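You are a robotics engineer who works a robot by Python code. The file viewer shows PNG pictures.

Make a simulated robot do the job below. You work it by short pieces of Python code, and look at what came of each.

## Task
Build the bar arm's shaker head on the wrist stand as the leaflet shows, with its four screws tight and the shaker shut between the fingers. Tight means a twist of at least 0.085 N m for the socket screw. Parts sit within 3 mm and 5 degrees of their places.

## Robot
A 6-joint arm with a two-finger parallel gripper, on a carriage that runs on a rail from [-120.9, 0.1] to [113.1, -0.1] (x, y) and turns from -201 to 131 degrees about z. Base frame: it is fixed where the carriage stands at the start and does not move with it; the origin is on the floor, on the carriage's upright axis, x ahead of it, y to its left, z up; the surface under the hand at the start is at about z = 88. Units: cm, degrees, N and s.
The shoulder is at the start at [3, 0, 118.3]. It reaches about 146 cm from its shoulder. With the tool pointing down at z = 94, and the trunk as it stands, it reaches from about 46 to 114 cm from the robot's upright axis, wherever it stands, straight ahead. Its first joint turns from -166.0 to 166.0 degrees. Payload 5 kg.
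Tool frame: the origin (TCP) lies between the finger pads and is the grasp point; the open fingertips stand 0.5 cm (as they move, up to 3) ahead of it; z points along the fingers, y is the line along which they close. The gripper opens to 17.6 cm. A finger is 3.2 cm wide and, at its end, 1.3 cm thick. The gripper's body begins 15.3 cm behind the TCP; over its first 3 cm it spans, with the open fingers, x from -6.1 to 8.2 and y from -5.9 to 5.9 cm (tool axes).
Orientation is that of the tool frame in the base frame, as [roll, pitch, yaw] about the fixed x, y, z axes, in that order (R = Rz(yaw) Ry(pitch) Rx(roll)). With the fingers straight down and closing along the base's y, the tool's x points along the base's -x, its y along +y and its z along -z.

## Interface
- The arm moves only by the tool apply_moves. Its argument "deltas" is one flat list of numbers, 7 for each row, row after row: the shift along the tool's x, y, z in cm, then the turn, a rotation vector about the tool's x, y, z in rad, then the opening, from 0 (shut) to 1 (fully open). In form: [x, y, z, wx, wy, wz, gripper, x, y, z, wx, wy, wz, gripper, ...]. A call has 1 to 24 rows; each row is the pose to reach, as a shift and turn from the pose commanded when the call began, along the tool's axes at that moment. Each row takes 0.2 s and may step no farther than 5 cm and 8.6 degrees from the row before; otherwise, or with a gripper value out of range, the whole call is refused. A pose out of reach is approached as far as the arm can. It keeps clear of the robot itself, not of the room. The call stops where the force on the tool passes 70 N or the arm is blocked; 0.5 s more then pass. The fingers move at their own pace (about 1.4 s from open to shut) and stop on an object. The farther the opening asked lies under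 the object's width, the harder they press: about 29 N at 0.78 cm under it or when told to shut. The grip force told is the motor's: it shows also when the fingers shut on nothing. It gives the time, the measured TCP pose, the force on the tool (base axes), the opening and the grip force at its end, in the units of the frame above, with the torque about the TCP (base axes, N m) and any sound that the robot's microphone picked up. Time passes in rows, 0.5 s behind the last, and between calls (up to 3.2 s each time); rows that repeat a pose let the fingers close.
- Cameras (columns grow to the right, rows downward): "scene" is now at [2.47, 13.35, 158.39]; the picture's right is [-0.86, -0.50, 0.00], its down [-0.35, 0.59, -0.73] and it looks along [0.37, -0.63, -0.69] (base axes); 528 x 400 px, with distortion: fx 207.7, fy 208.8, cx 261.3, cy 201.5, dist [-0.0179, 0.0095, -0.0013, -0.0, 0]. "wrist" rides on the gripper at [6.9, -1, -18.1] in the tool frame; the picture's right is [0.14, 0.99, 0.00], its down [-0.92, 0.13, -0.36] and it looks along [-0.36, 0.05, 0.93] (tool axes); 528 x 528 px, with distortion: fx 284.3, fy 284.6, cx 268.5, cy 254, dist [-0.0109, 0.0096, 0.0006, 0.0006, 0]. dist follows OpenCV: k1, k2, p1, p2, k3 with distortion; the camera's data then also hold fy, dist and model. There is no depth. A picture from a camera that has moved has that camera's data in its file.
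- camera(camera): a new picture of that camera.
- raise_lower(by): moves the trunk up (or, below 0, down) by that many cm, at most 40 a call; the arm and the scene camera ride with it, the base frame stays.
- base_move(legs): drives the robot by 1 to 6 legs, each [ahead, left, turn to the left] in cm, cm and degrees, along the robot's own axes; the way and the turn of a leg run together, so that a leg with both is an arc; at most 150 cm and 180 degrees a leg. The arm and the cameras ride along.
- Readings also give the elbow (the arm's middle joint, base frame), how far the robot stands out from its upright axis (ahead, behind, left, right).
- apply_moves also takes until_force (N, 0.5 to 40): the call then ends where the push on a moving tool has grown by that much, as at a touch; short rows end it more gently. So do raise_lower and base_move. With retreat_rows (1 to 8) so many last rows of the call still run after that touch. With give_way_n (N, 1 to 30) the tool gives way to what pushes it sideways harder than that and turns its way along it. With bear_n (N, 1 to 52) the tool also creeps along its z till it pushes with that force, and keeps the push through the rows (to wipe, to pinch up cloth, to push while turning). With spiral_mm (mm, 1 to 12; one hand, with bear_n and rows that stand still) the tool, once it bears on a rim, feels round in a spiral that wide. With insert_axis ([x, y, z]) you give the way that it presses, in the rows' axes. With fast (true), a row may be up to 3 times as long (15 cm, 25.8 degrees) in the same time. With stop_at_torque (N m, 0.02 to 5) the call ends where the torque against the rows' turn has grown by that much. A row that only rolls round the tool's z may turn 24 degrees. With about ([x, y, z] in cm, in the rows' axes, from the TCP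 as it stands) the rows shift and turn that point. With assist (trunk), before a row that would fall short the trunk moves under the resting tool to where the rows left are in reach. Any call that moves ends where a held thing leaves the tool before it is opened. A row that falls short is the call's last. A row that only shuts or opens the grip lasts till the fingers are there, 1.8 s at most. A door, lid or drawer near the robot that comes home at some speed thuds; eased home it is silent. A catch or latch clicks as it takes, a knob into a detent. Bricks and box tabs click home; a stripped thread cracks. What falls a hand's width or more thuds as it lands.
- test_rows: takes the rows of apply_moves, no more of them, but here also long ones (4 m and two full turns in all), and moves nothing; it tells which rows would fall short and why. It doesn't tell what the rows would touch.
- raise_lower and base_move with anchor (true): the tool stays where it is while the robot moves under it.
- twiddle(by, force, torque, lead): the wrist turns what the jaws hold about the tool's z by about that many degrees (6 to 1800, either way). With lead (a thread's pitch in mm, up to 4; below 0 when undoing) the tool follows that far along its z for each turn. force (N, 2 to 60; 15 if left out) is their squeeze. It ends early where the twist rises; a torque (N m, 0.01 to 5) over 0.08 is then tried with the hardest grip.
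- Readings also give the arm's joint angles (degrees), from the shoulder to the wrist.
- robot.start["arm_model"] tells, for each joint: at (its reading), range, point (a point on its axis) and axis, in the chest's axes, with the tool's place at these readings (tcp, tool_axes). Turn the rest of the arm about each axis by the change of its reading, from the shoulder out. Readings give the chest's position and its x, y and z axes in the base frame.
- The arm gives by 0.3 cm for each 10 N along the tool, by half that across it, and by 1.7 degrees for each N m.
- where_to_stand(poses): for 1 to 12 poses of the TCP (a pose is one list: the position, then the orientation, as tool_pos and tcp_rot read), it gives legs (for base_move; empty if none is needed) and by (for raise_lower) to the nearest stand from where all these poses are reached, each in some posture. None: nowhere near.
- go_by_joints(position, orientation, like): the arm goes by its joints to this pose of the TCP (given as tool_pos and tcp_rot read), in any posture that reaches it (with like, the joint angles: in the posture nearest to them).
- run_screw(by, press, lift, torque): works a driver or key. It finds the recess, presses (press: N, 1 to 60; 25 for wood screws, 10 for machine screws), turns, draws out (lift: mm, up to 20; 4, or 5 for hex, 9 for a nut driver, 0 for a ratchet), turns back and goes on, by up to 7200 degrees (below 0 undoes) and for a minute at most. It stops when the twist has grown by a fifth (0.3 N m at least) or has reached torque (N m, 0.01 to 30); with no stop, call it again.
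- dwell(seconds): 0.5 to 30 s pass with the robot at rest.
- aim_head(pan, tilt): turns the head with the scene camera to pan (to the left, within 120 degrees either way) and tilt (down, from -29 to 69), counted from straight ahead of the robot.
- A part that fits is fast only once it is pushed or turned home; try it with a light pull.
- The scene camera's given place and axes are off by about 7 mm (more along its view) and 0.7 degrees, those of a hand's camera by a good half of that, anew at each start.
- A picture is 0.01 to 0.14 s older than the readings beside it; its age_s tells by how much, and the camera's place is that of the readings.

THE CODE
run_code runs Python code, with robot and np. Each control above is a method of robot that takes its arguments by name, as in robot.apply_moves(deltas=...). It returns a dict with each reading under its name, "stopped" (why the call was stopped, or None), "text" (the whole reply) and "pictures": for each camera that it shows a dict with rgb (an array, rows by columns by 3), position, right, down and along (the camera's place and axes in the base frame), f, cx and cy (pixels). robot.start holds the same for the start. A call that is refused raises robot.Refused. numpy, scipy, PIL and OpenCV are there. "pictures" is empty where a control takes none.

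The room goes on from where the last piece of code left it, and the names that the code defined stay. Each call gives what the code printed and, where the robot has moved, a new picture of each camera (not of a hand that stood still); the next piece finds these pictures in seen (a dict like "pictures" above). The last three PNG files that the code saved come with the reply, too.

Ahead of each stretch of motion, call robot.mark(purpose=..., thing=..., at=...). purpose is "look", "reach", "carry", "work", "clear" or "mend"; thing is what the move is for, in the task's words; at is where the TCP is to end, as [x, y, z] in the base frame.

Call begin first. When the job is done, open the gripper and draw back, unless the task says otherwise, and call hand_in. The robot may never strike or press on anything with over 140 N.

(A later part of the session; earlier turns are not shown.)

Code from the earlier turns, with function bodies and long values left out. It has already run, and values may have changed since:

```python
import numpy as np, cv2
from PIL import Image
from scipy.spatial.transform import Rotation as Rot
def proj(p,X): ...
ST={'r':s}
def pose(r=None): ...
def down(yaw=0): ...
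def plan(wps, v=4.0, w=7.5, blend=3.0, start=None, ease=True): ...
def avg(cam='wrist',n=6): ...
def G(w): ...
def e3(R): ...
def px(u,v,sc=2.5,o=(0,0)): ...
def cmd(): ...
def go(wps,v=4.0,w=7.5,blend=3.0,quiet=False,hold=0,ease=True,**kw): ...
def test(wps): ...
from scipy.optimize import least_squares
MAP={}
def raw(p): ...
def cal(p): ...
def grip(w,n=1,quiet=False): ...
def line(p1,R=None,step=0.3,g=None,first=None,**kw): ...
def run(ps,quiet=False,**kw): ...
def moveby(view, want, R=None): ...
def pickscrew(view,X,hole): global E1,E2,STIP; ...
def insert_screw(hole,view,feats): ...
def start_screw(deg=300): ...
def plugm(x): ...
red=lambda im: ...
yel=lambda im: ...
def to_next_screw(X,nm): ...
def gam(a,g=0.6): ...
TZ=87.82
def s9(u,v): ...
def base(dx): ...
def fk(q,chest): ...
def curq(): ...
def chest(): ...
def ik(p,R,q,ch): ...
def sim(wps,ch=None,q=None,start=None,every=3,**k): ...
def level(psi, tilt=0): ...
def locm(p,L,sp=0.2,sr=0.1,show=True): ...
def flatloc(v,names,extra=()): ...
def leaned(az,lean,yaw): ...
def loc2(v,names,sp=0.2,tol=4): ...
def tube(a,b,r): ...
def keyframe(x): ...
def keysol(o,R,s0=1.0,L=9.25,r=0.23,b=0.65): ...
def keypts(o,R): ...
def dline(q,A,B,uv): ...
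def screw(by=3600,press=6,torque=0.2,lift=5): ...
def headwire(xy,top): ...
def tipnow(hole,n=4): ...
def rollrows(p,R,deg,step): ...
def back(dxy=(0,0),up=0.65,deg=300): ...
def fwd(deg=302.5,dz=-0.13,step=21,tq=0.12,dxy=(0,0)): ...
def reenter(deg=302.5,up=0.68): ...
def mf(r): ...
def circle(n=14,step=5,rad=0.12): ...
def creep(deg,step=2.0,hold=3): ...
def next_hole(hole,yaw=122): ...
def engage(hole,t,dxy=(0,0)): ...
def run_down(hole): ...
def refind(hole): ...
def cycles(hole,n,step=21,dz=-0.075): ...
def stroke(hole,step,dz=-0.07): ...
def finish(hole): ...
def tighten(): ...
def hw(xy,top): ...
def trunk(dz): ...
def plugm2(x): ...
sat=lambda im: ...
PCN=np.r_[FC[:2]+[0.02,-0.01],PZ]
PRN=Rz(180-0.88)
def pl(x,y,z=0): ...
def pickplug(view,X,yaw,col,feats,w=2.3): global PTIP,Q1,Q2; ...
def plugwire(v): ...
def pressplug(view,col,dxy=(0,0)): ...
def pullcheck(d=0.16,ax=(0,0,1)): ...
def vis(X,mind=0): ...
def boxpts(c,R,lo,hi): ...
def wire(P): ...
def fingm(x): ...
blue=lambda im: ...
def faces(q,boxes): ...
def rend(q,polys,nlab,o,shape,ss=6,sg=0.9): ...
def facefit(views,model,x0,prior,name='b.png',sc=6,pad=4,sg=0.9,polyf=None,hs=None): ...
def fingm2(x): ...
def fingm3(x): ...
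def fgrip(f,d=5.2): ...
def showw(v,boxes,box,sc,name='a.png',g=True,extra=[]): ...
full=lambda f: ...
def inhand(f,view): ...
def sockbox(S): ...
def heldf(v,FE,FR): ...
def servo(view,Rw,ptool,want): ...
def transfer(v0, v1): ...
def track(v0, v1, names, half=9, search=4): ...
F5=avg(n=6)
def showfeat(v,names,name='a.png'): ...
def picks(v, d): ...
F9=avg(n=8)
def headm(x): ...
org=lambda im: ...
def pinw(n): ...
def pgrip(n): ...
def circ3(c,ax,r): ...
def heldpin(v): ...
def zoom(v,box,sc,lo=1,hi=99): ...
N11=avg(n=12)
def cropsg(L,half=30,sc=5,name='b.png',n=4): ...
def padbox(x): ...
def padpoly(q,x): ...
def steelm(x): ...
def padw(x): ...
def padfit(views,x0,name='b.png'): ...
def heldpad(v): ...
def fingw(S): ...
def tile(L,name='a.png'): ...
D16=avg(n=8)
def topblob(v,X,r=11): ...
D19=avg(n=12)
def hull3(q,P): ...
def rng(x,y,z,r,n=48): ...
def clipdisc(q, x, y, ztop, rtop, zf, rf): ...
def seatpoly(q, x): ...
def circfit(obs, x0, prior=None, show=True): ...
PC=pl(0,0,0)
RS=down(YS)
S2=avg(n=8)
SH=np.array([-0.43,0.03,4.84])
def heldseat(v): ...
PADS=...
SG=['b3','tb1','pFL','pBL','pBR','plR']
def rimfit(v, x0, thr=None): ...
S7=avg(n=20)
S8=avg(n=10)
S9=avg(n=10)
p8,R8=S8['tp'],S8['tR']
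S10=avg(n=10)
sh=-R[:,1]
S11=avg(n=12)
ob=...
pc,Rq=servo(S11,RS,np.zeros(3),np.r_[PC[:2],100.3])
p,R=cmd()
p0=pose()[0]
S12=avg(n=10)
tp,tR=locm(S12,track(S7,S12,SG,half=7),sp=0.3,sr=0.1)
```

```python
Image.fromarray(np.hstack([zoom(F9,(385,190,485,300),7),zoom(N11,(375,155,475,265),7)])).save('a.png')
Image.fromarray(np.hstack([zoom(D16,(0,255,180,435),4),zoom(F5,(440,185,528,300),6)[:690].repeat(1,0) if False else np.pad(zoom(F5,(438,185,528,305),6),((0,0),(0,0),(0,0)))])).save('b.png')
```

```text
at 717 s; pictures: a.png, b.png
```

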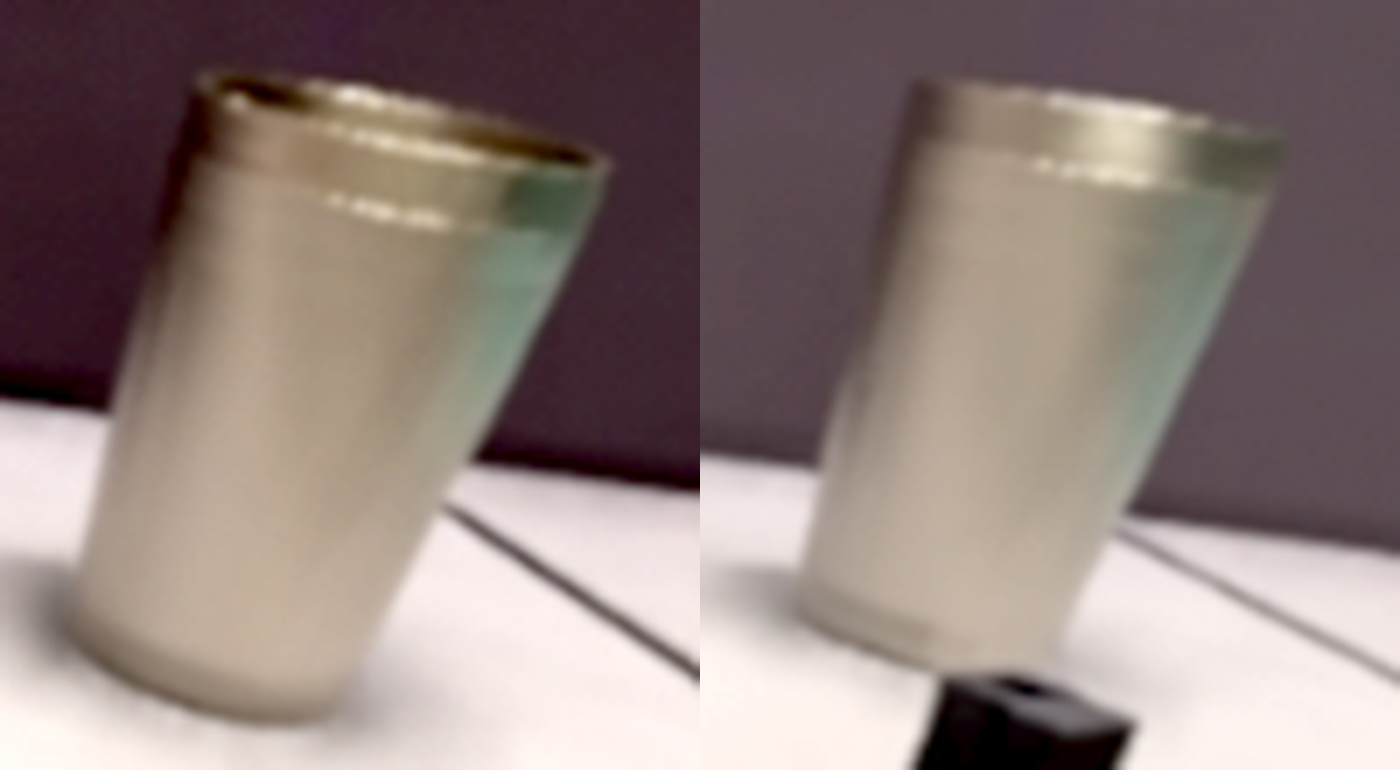

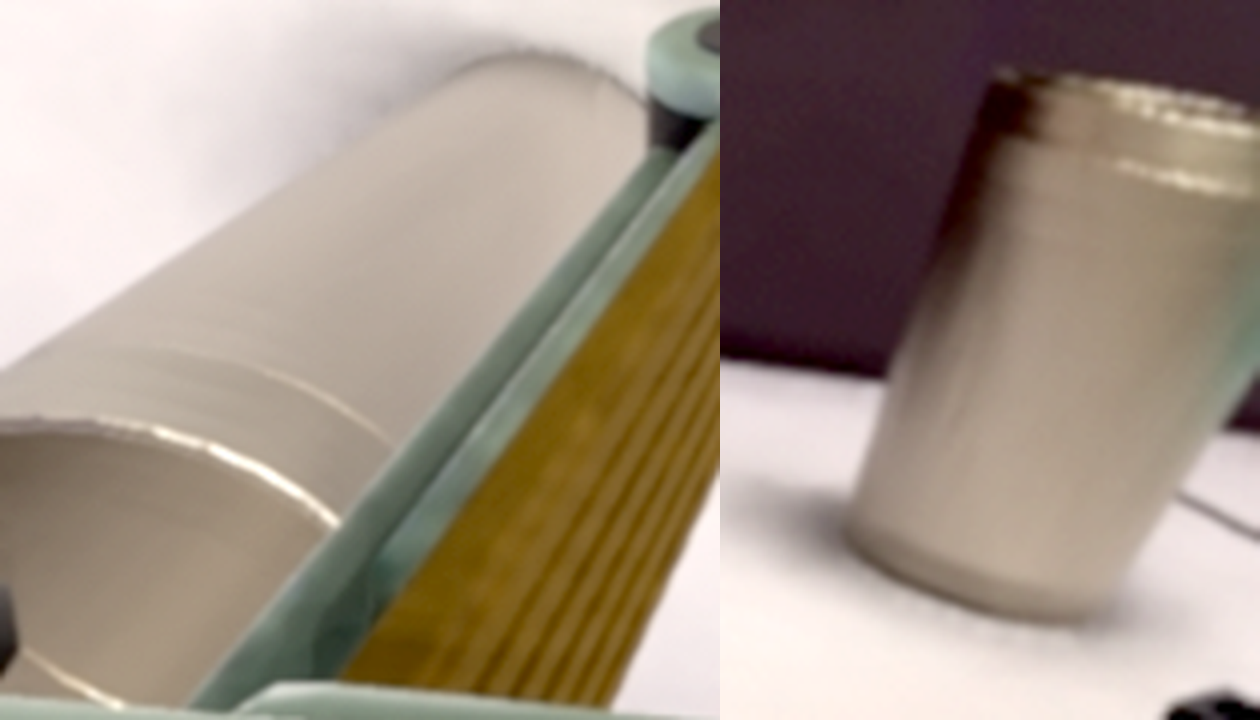

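```python
a=lambda u,v:(F9,px(u,v,7,(385,190))); b_=lambda u,v:(D16,px(u,v,4,(0,255))); c_=lambda u,v:(F5,px(u-720,v,6,(438,185))); n_=lambda u,v:(N11,px(u-700,v,7,(375,155)))
tb=circfit([a(68,628),a(120,675),a(200,715),a(280,727),a(335,710),b_(450,72),b_(520,50),b_(590,65),b_(640,102),c_(845,535),c_(900,585),c_(990,620),c_(1060,627),c_(1110,608),n_(800,610),n_(860,645),n_(920,667)],[9.1,-78.5,TZ+0.1,3.4],prior=[9,9,0.01,9])
tt=circfit([a(197,76),a(612,165),a(350,135),a(450,155),a(360,96),b_(40,422),b_(150,430),b_(240,466),b_(330,522),n_(912,82),n_(1290,135)],[9.1,-78.5,102,4.4],prior=[9,9,9,9])
def tinw(x,y,z0=TZ): return [circ3([x,y,z0],[0,0,1],tb[3]),circ3([x,y,z0+tt[2]-TZ],[0,0,1],tt[3]),circ3([x,y,z0+tt[2]-TZ-1.4],[0,0,1],tt[3])]
showw(F9,[],(385,190,485,300),7,name='a.png',extra=tinw(*tt[:2])); showw(D16,[],(0,255,180,435),4,name='b.png',extra=tinw(*tt[:2]))
```

```text
[  8.23 -77.73  87.92   3.37] rms px 0.48125197194970015
[  8.21 -78.64 102.06   4.3 ] rms px 3.6876638470025167
at 717 s; pictures: a.png, b.png
```

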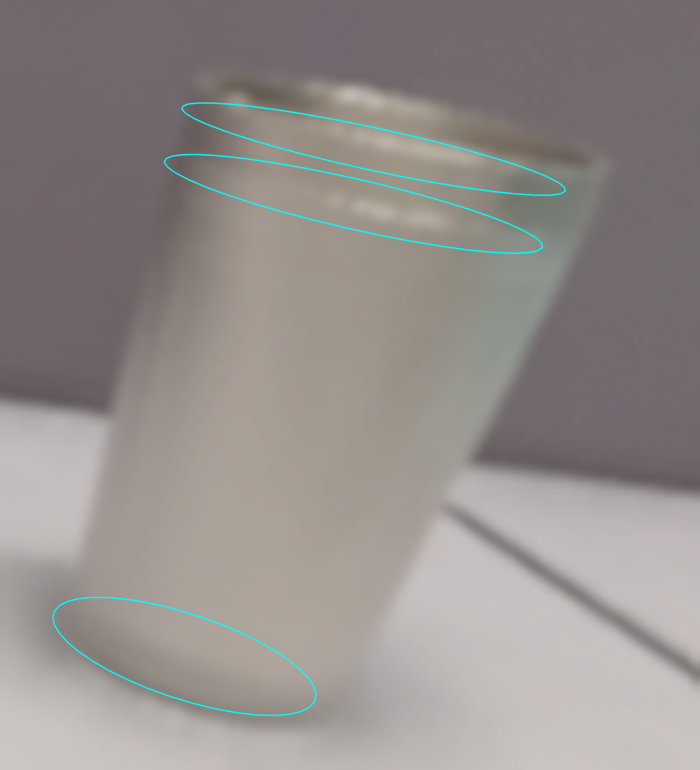

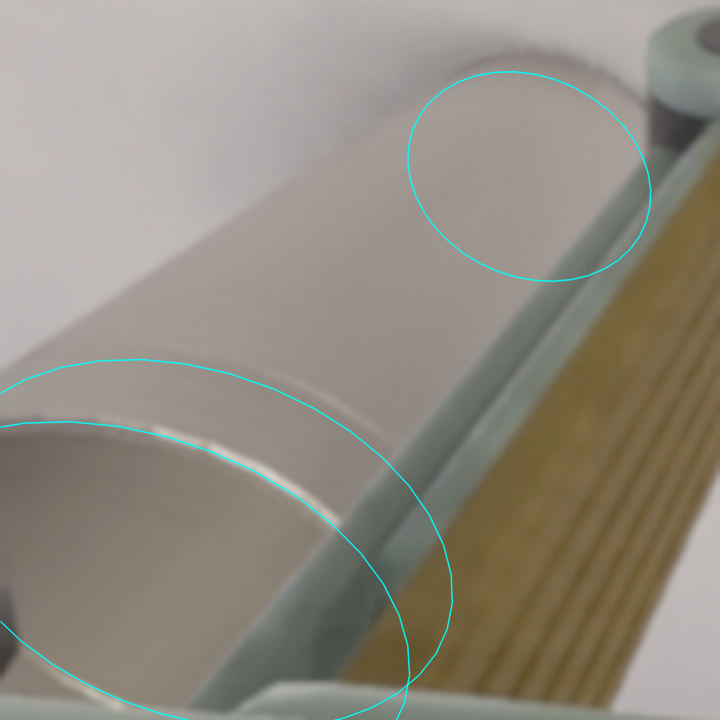

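```python
def circfit2(obs,x0,prior=(9,9,9,9)):
    Q=[(cal(v) if not v.get('istool') else v,uv) for v,uv in obs]; x0=np.array(x0,float)
    def res(x):
        P=rng(*x,n=360); o=[]; cache={}
        for (v,_),(q,uv) in zip(obs,Q):
            if id(v) not in cache: cache[id(v)]=proj(q,P)
            U=cache[id(v)]; i=np.linalg.norm(U-uv,axis=1).argmin(); t=U[(i+1)%360]-U[i-1]; t/=np.linalg.norm(t); e=uv-U[i]
            o.append((e[0]*t[1]-e[1]*t[0])/0.4)
        return np.r_[o,(x-x0)/np.array(prior)]
    s=least_squares(res,x0,loss='soft_l1',diff_step=1e-4); print(s.x,'rms px',np.sqrt(np.mean(s.fun[:-4]**2))*0.4); return s.x
tt=circfit2([a(197,76),a(612,165),a(350,135),a(450,155),a(360,96),b_(40,422),b_(150,430),b_(240,466),b_(330,522),n_(912,82),n_(1290,135)],[8.23,-77.73,102.8,4.4],prior=[.1,.1,9,9])
showw(F9,[],(385,190,485,300),7,name='a.png',extra=tinw(*tt[:2])); showw(D16,[],(0,255,180,435),4,name='b.png',extra=tinw(*tt[:2]))
```

```text
[  8.34 -77.81 102.87   4.51] rms px 0.5897315617690647
at 717 s; pictures: a.png, b.png
```

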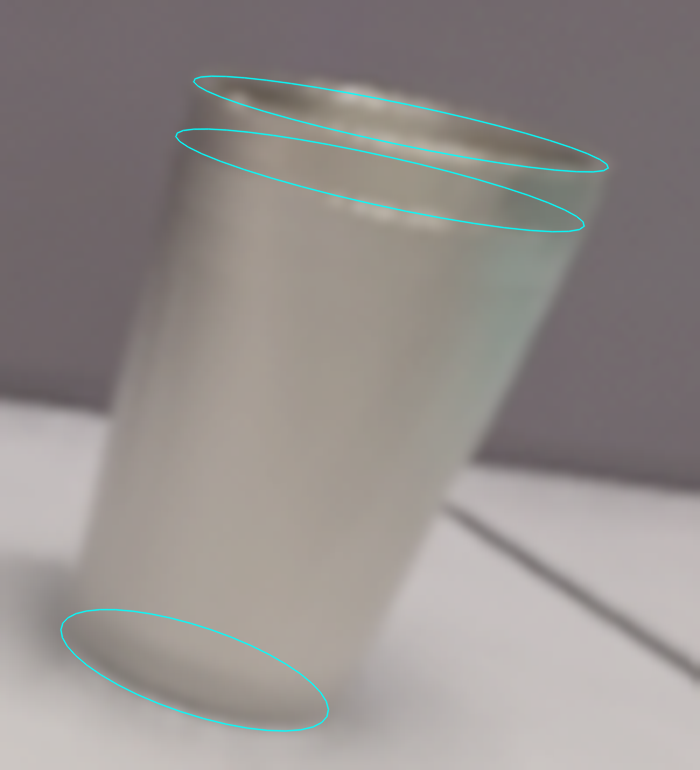

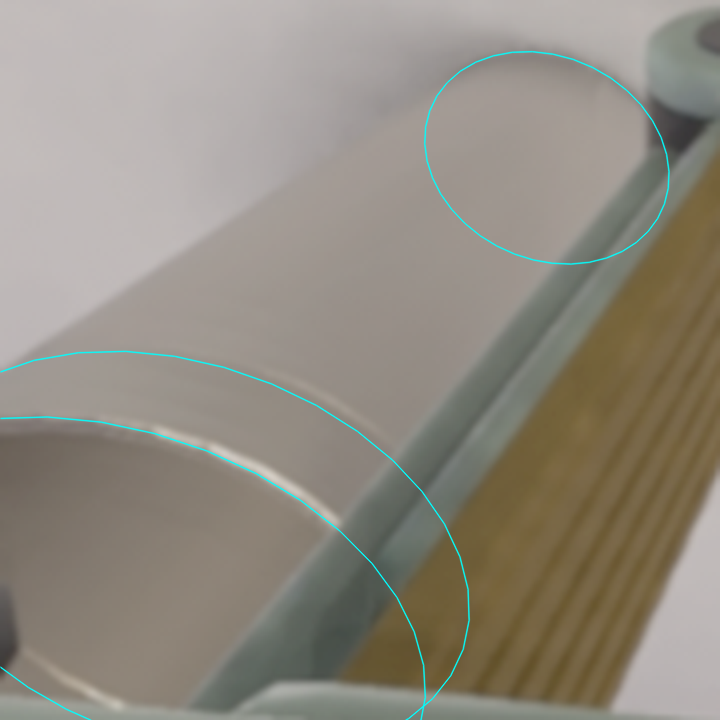

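```python
RT=down(-90); TIN=np.array([8.27,-77.77,102.87])
kt=TIN+[0,0,-2.2+2.65]
robot.mark(purpose='clear',thing='seat',at=[44.4,-50.7,110])
p,R=cmd()
robot.mark(purpose='reach',thing='tin',at=kt.round(1).tolist())
wps=[(p+[0,0,12.0],R,0),(np.array([30,-61,111.5]),down(-125),G(5.5)),(kt+[0,0,7.0],RT,G(10.6)),(kt+[0,0,4.0],RT,G(10.6))]
sim(wps+[(kt,RT,0)],v=3.4,w=6,blend=1.5,every=4)
r=go(wps,v=3.4,w=6,blend=1.5)
T1=avg(n=8); T1['fit']=raw(T1)
showw(T1,[],(170,130,370,330),5,extra=tinw(*TIN[:2]))
```

```text
0 [ 44.4 -50.6  99.9] [ 39.  43.  99.  -0.  38. 114.] step 2 
4 [ 42.1 -52.3 110.3] [ 41.  36.  97.  -0.  47. 107.] step 6 
8 [ 31.6 -59.9 111.3] [50. 35. 99. -0. 47. 78.] step 7 
12 [ 21.3 -67.7 111. ] [60. 35. 98.  0. 47. 51.] step 7 
16 [ 11.  -75.7 110.5] [69. 37. 94. -0. 48. 25.] step 6 
20 [  8.3 -77.8 103.3] [71. 42. 95. -0. 43. 19.] step 1 
max step 7.450921699204983
{'time': 722.1, 'stopped': None, 'tool_pos': [8.28, -77.91, 107.22], 'tcp_rot': [179.9, 0.0, 90.0], 'ft_force': [-0.4, -0.1, 0.8], 'moment': [-0.04, 0.0, 0.04], 'width': 10.84, 'gripper_force': 0.0, 'joint angles': [71.3, 39.9, 0.0, 93.9, 0.1, 46.2, 18.6]}
  > joints allow a turn about the tool's z of: [150.0, -190.0]
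at 722 s; pictures: scene, wrist, a.png
```

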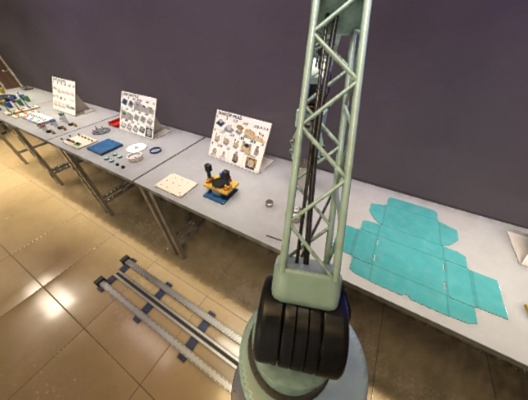

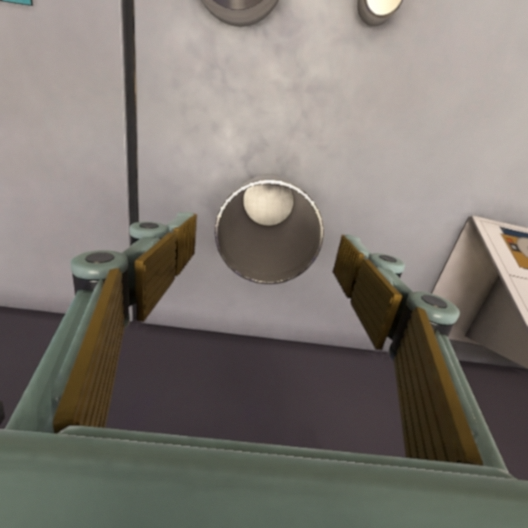

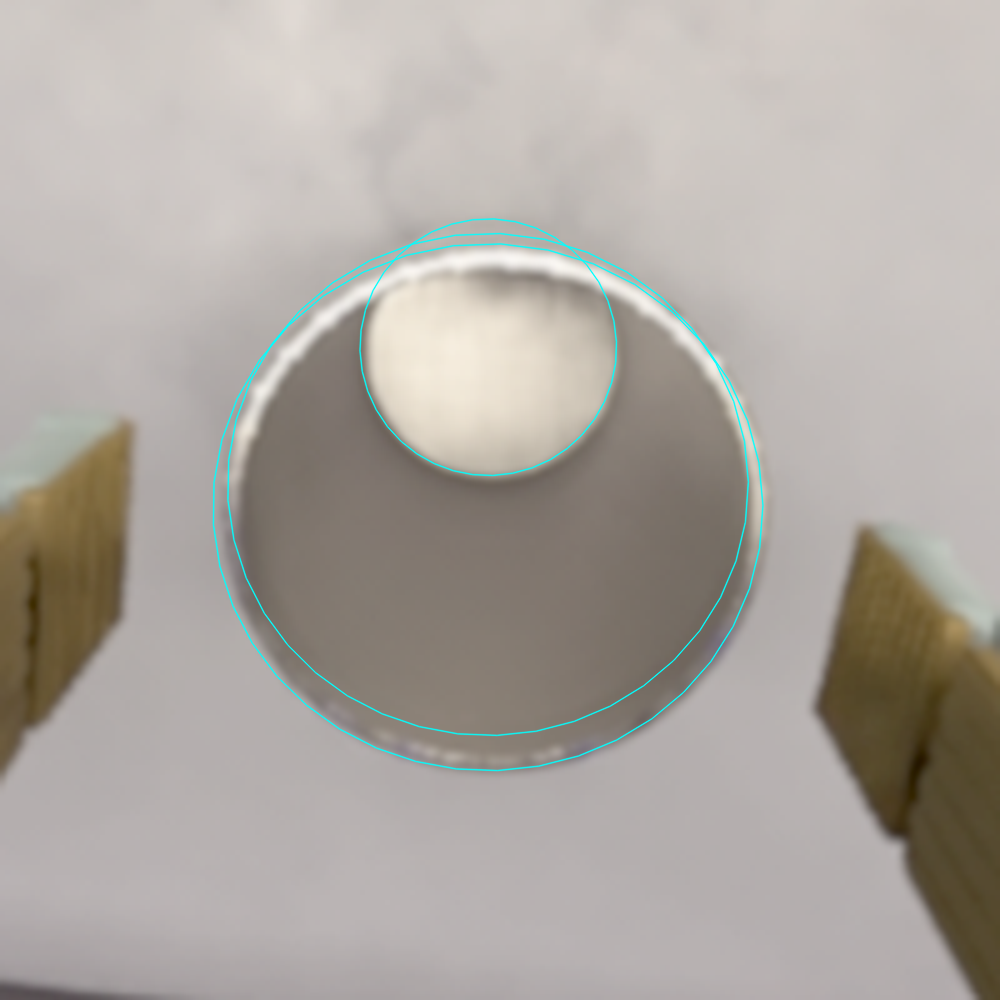

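```python
TIN=np.array([8.38,-77.81,102.87]); kt=TIN+[0,0,-2.2+2.65]
pc,Rq=servo(T1,RT,np.zeros(3),kt); p,R=cmd()
r=go([(np.r_[pc[:2],p[2]-1.0],Rq,G(10.3)),(pc,Rq,G(10.0))],v=1.4,blend=0.5,quiet=True)
r=grip(8.3,quiet=True); r=grip(0)
T2=avg(n=10); T2['fit']=raw(T2)
Image.fromarray(zoom(T2,(190,165,350,325),6)).save('a.png')
```

```text
{'time': 725.1, 'stopped': None, 'tool_pos': [8.47, -77.65, 103.18], 'tcp_rot': [-179.9, -0.2, 89.9], 'ft_force': [0.0, -0.4, 1.4], 'moment': [0.0, -0.01, 0.01], 'width': 8.85, 'gripper_force': 27.8, 'joint angles': [71.2, 42.1, 0.0, 95.0, 0.0, 43.1, 18.8]}
  > mean force: [0.21, 0.06, -0.19]
  > joints allow a turn about the tool's z of: [150.0, -190.0]
at 725 s; pictures: scene, wrist, a.png
```

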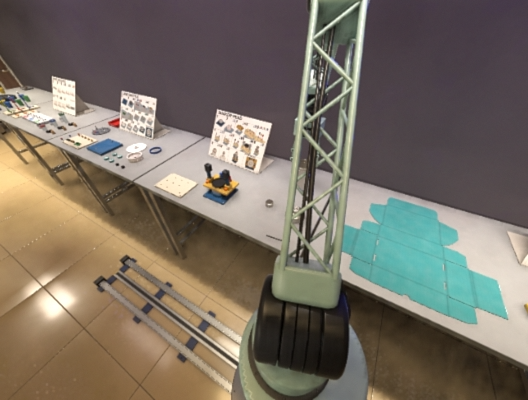

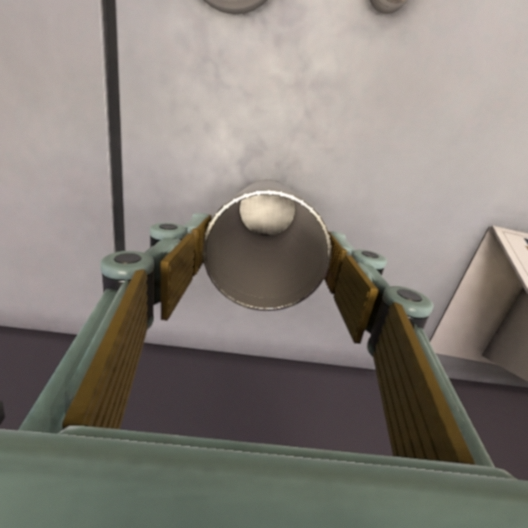

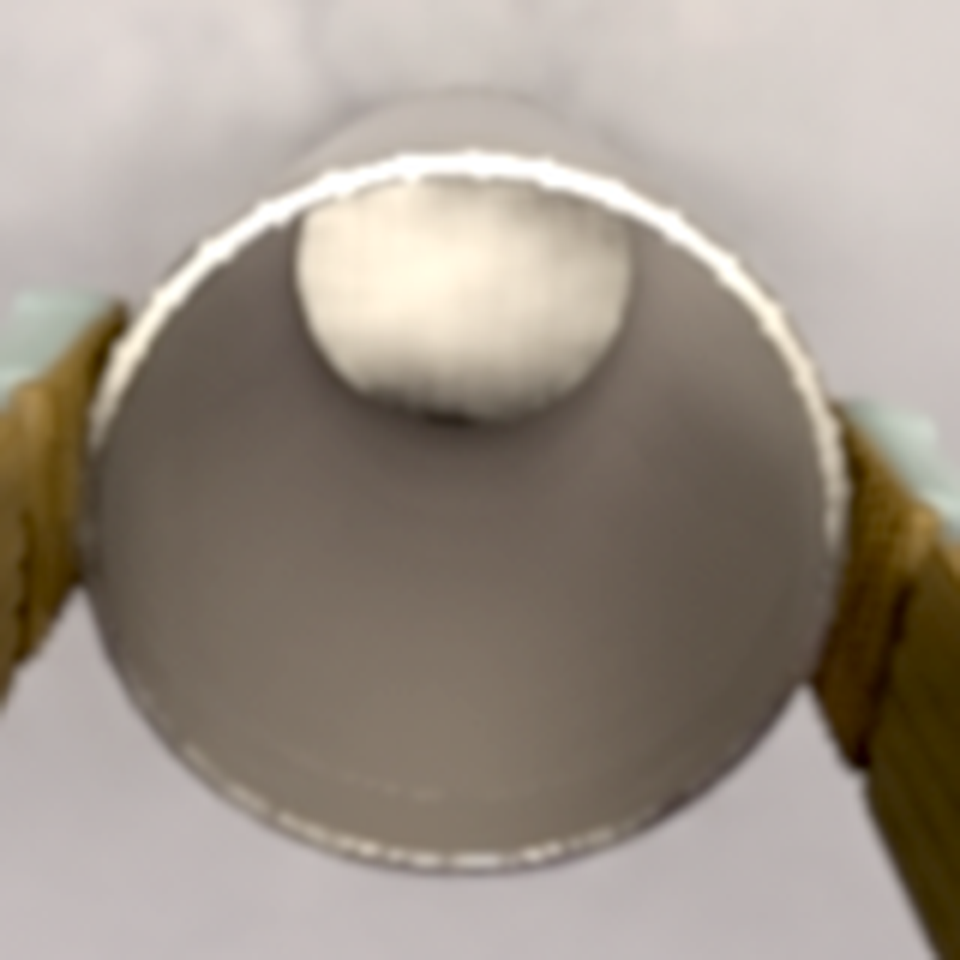

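```python
O=(190,165)
ob=[(T2,px(u,v,6,O)) for u,v in [(82,500),(110,650),(200,775),(330,855),(470,876),(620,845),(750,762),(822,640),(848,500),(470,156),(250,218),(690,228),(120,345),(812,370)]]
t2=circfit2(ob,[8.4,-77.8,102.87,4.43],prior=[9,9,0.1,0.05])
ob=[(T2,px(u,v,6,O)) for u,v in [(297,260),(315,345),(370,402),(460,428),(560,398),(615,335),(633,265)]]
t2b=circfit2(ob,[8.4,-77.8,TZ+0.25,3.3],prior=[9,9,0.01,9])
tp,tR=raw(T2); TT=tR.T@(t2[:3]-tp); TB=tR.T@(np.r_[t2b[:2],TZ]-tp); print(TT,TB)
tgt=np.r_[PC[:2],105.6]-RT@TB; print(tgt)
robot.mark(purpose='carry',thing='tin',at=[44.45,-50.6,110.5])
p,R=cmd()
wps=[(p+[0,0,5],RT,0),(np.array([29,-62.5,121.8]),RT,0),(tgt+[-0.5,-0.4,1.2],RT,0),(tgt,RT,0)]
for a_,Ra,g in plan(wps,3.0,6,1.5,start=cmd())[6:]: print(a_.round(1),(a_+Ra@TB).round(1))
test(wps)
```

```text
[  8.52 -77.7  102.85   4.41] rms px 0.39261194820456813
[  8.48 -77.73  88.07   3.3 ] rms px 0.21500051306771872
[-0.07  0.02  0.32] [-0.14 -0.02 15.35]
[ 44.47 -50.54 120.95]
[ 18.3 -70.4 114.8] [ 18.3 -70.5  99.5]
[ 20.4 -68.9 116.2] [ 20.3 -69.  100.8]
[ 22.5 -67.3 117.5] [ 22.4 -67.5 102.2]
[ 24.5 -65.8 118.9] [ 24.5 -65.9 103.5]
[ 26.6 -64.3 120.2] [ 26.5 -64.4 104.9]
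[ 28.6 -62.8 121.5] [ 28.6 -62.9 106.1]
[ 30.9 -61.  121.8] [ 30.9 -61.2 106.5]
[ 33.2 -59.3 121.9] [ 33.1 -59.4 106.5]
[ 35.4 -57.5 122. ] [ 35.4 -57.7 106.6]
[ 37.8 -55.7 122. ] [ 37.7 -55.9 106.7]
[ 40.  -54.  122.1] [ 40.  -54.1 106.7]
[ 42.3 -52.2 122.1] [ 42.3 -52.4 106.8]
[ 44.  -50.9 121.8] [ 44.  -51.1 106.4]
[ 44.5 -50.5 120.9] [ 44.4 -50.7 105.6]
every row is in reach
at 725 s; pictures: scene, wrist
```

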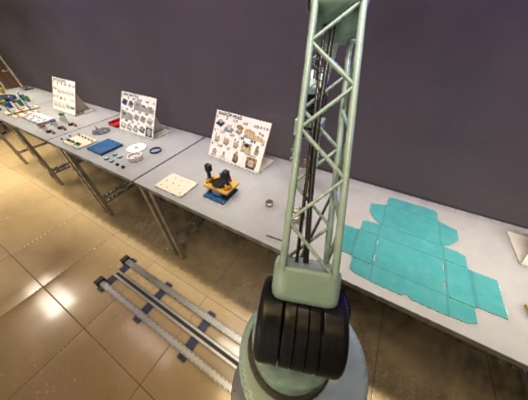

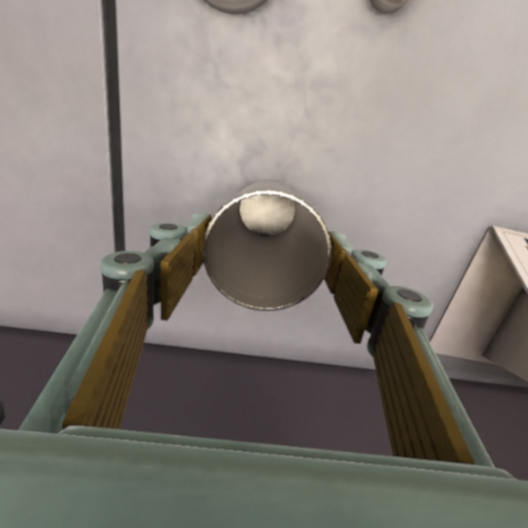

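```python
r=go(wps,v=3.0,w=6,blend=1.5,hold=2)
T3=avg(n=10); T3['fit']=raw(T3)
def heldtin(v):
    tp,tR=v['fit']; return [circ3(tp+tR@TT,tR[:,2],4.41),circ3(tp+tR@(TB-[0,0,0.25]),tR[:,2],3.3)]
print(loc2(T3,['b2','b3','t1','t2','t4','t5','t6','t11','tb1','tb2'],sp=0.3,tol=4))
showw(T3,PADS+[boxpts(PCN,PRN,[-8,-4.25,-0.01],[8,6.85,0])],(170,120,370,320),5,extra=heldtin(T3)+[circ3(np.r_[PC[:2],95.56],[0,0,1],3.87)])
```

```text
{'time': 729.6, 'stopped': None, 'tool_pos': [44.53, -50.63, 120.77], 'tcp_rot': [179.8, 0.1, 90.1], 'ft_force': [-0.4, -0.2, -2.3], 'moment': [0.02, -0.05, 0.01], 'width': 8.85, 'gripper_force': 28.3, 'joint angles': [38.9, 32.0, 0.0, 90.5, 0.0, 57.3, 51.0]}
  > mean force: [0.39, -0.02, -2.41]
  > joints allow a turn about the tool's z of: [120.0, -220.0]
['b2', 'b3', 't1', 't2', 't4', 't5', 't6', 't11', 'tb2']
fit [ 44.53 -50.64 120.77] d [ 0.04 -0.01  0.  ] [ 0.02  0.03 -0.12] [0.09 0.23 0.11 0.06 0.06 0.05 0.12 0.05 0.74]
(array([ 44.53, -50.64, 120.77]), array([[ 0.,  1.,  0.],
       [ 1., -0., -0.],
       [-0.,  0., -1.]]))
at 730 s; pictures: scene, wrist, a.png
```

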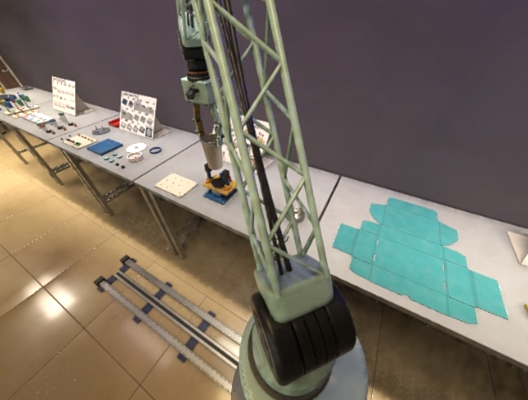

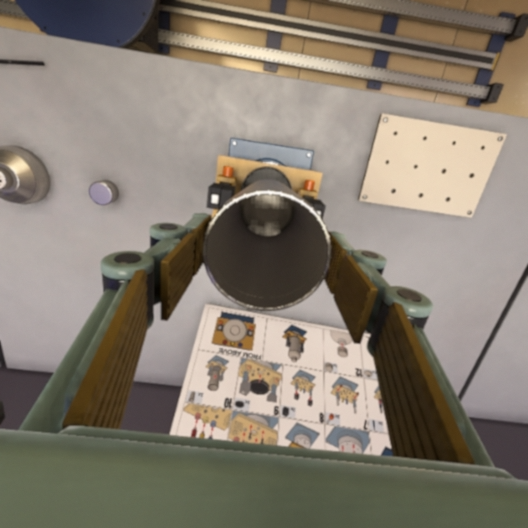

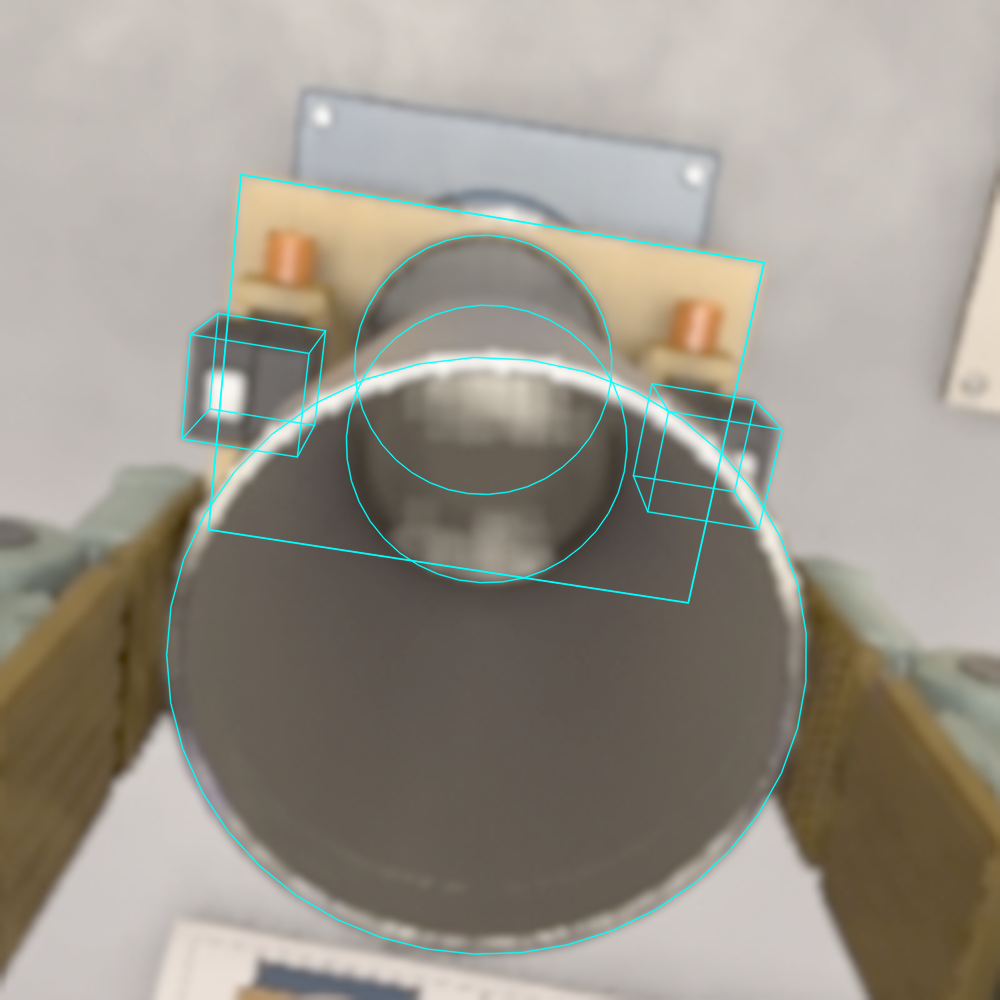

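```python
SC=np.array([44.43,-50.71]); tp,tR=T3['fit']; print('bottom',tp+tR@TB)
pc,Rq=servo(T3,RT,TB,np.r_[SC,96.1]); p,R=cmd()
r=line(pc,R=Rq,step=0.6,first=np.r_[pc[:2],p[2]-0.4],until_force=5)
TFs=['b2','b3','t1','t2','t4','t5','t6','t11']
T4=avg(n=10); transfer(T3,T4); tp,tR=loc2(T4,TFs,sp=0.3,tol=3); print('bottom',tp+tR@TB,'top',tp+tR@TT)
showw(T4,PADS,(200,140,340,260),7,extra=heldtin(T4)+[circ3(np.r_[SC,95.56],[0,0,1],3.87),circ3(np.r_[SC,95.56],[0,0,1],3.6)])
Image.fromarray(zoom(T4,(200,140,340,260),7)).save('b.png')
```

```text
bottom [ 44.57 -50.81 105.42]
{'time': 733.9, 'stopped': None, 'tool_pos': [44.38, -50.52, 111.5], 'tcp_rot': [-179.9, -0.4, 90.0], 'ft_force': [-0.8, 0.6, -1.8], 'moment': [-0.03, 0.0, 0.01], 'width': 8.85, 'gripper_force': 28.2, 'joint angles': [39.0, 36.3, 0.0, 95.0, 0.2, 48.9, 50.9]}
  > joints allow a turn about the tool's z of: [120.0, -220.0]
['b2', 'b3', 't1', 't2', 't4', 't5', 't6', 't11']
fit [ 44.45 -50.49 111.48] d [ 0.05 -0.02 -0.01] [ 0.    0.   -0.02] [0.04 0.12 0.07 0.05 0.03 0.07 0.04 0.13]
bottom [ 44.41 -50.56  96.13] top [ 44.47 -50.56 111.16]
at 734 s; pictures: scene, wrist, a.png, b.png
```

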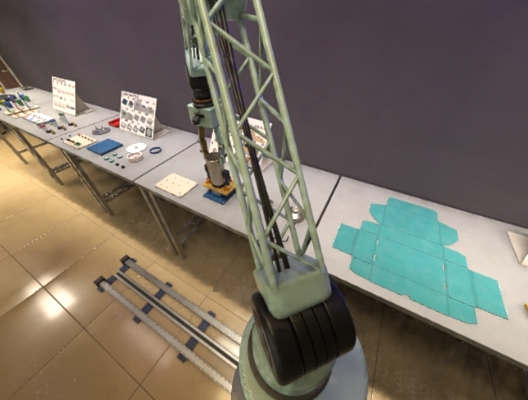

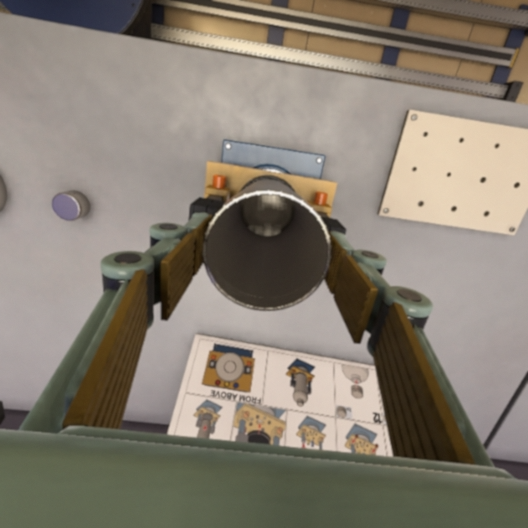

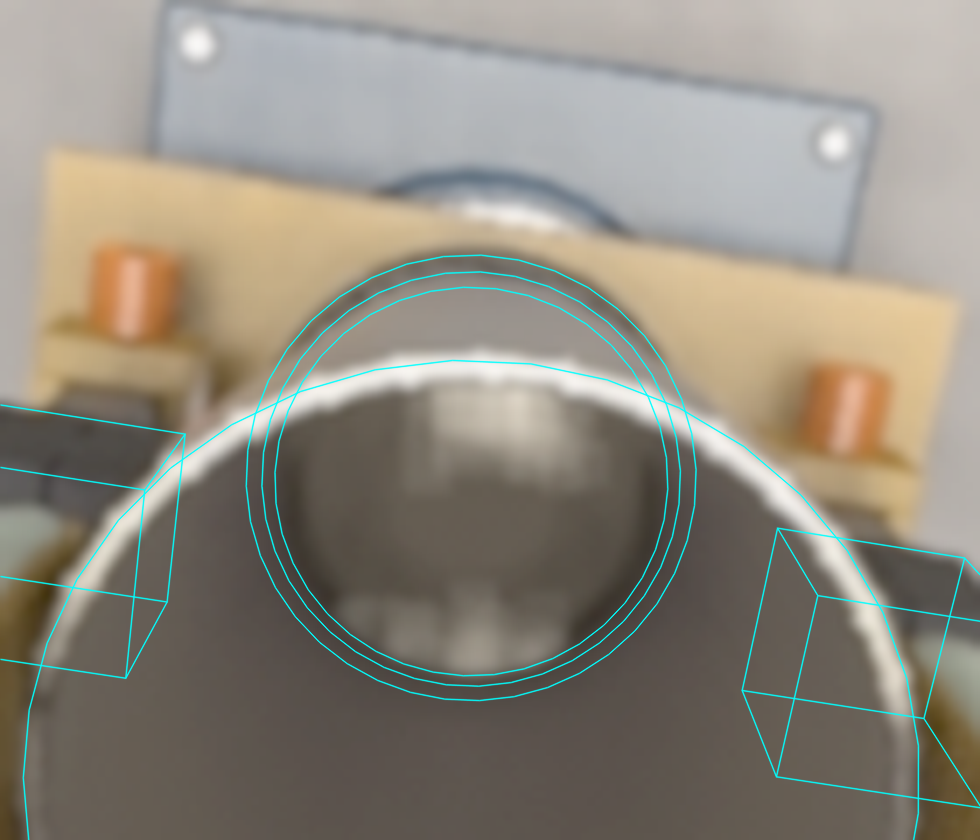

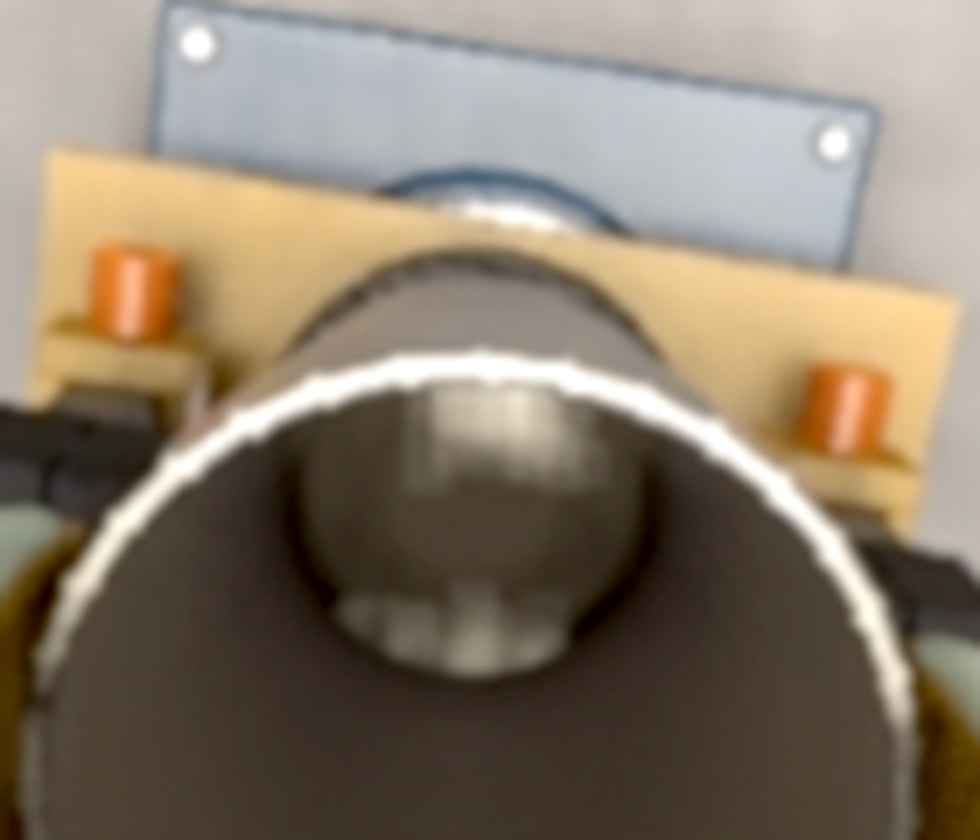

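```python
p,R=cmd(); p0=pose()[0]
r=line(p+[0.02,-0.15,-1.7],step=0.15,first=p+[0.02,-0.15,-0.1],until_force=6); print(pose()[0]-p0)
T5=avg(n=10); transfer(T4,T5); tp,tR=loc2(T5,TFs,sp=0.3,tol=3); print('bottom',tp+tR@TB,'top',tp+tR@TT)
Image.fromarray(np.hstack([zoom(v,(215,150,325,250),6) for v in [T4,T5]])).save('b.png')
```

```text
{'time': 736.4, 'stopped': "stopped in row 10: the force on the tool changed by as much as was asked; the commanded pose now lies on the row's line, as far along as the tool got", 'tool_pos': [44.39, -50.54, 110.54], 'tcp_rot': [-179.9, -0.4, 90.0], 'ft_force': [0.1, 0.5, -0.5], 'moment': [-0.05, 0.01, -0.01], 'width': 8.85, 'gripper_force': 28.2, 'joint angles': [39.1, 36.8, 0.0, 95.2, 0.2, 48.2, 50.8]}
  > joints allow a turn about the tool's z of: [120.0, -220.0]
  > stopped in row 10: the force on the tool changed by as much as was asked; the commanded pose now lies on the row's line, as far along as the tool got
[ 0.01 -0.02 -0.96]
['b2', 'b3', 't1', 't2', 't4', 't5', 't6', 't11']
fit [ 44.46 -50.63 110.59] d [ 0.07 -0.06  0.07] [-0.01 -0.03 -0.1 ] [0.1  0.07 0.04 0.05 0.04 0.03 0.12 0.04]
bottom [ 44.44 -50.69  95.24] top [ 44.48 -50.69 110.27]
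at 736 s; pictures: scene, wrist, b.png
```

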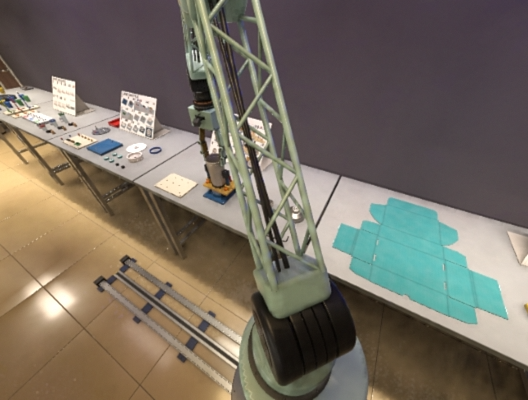

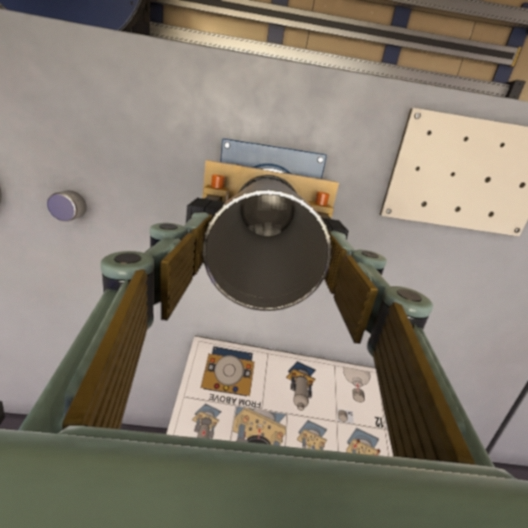

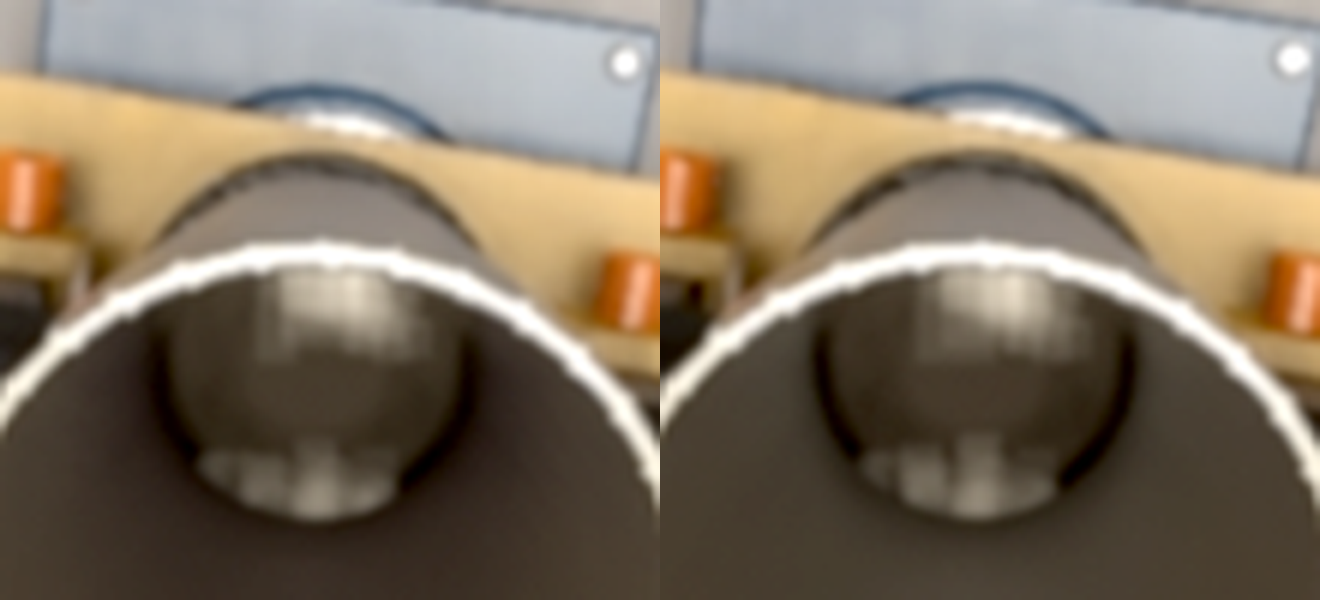

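```python
Image.fromarray(np.hstack([zoom(D16,(115,0,265,135),5),zoom(S2,(280,330,392,431),6)[:, :].__array__() if False else np.pad(zoom(S2,(280,335,390,435),6),((0,75),(0,0),(0,0)))])).save('a.png')
Image.fromarray(np.hstack([zoom(D19,(232,365,302,435),9),zoom(T3,(0,140,70,210),9)])).save('b.png')
Image.fromarray(np.hstack([zoom(N11,(468,255,528,325),9),zoom(F9,(410,325,480,395),9)])).save('c.png')
```

```text
at 736 s; pictures: a.png, b.png, c.png
```

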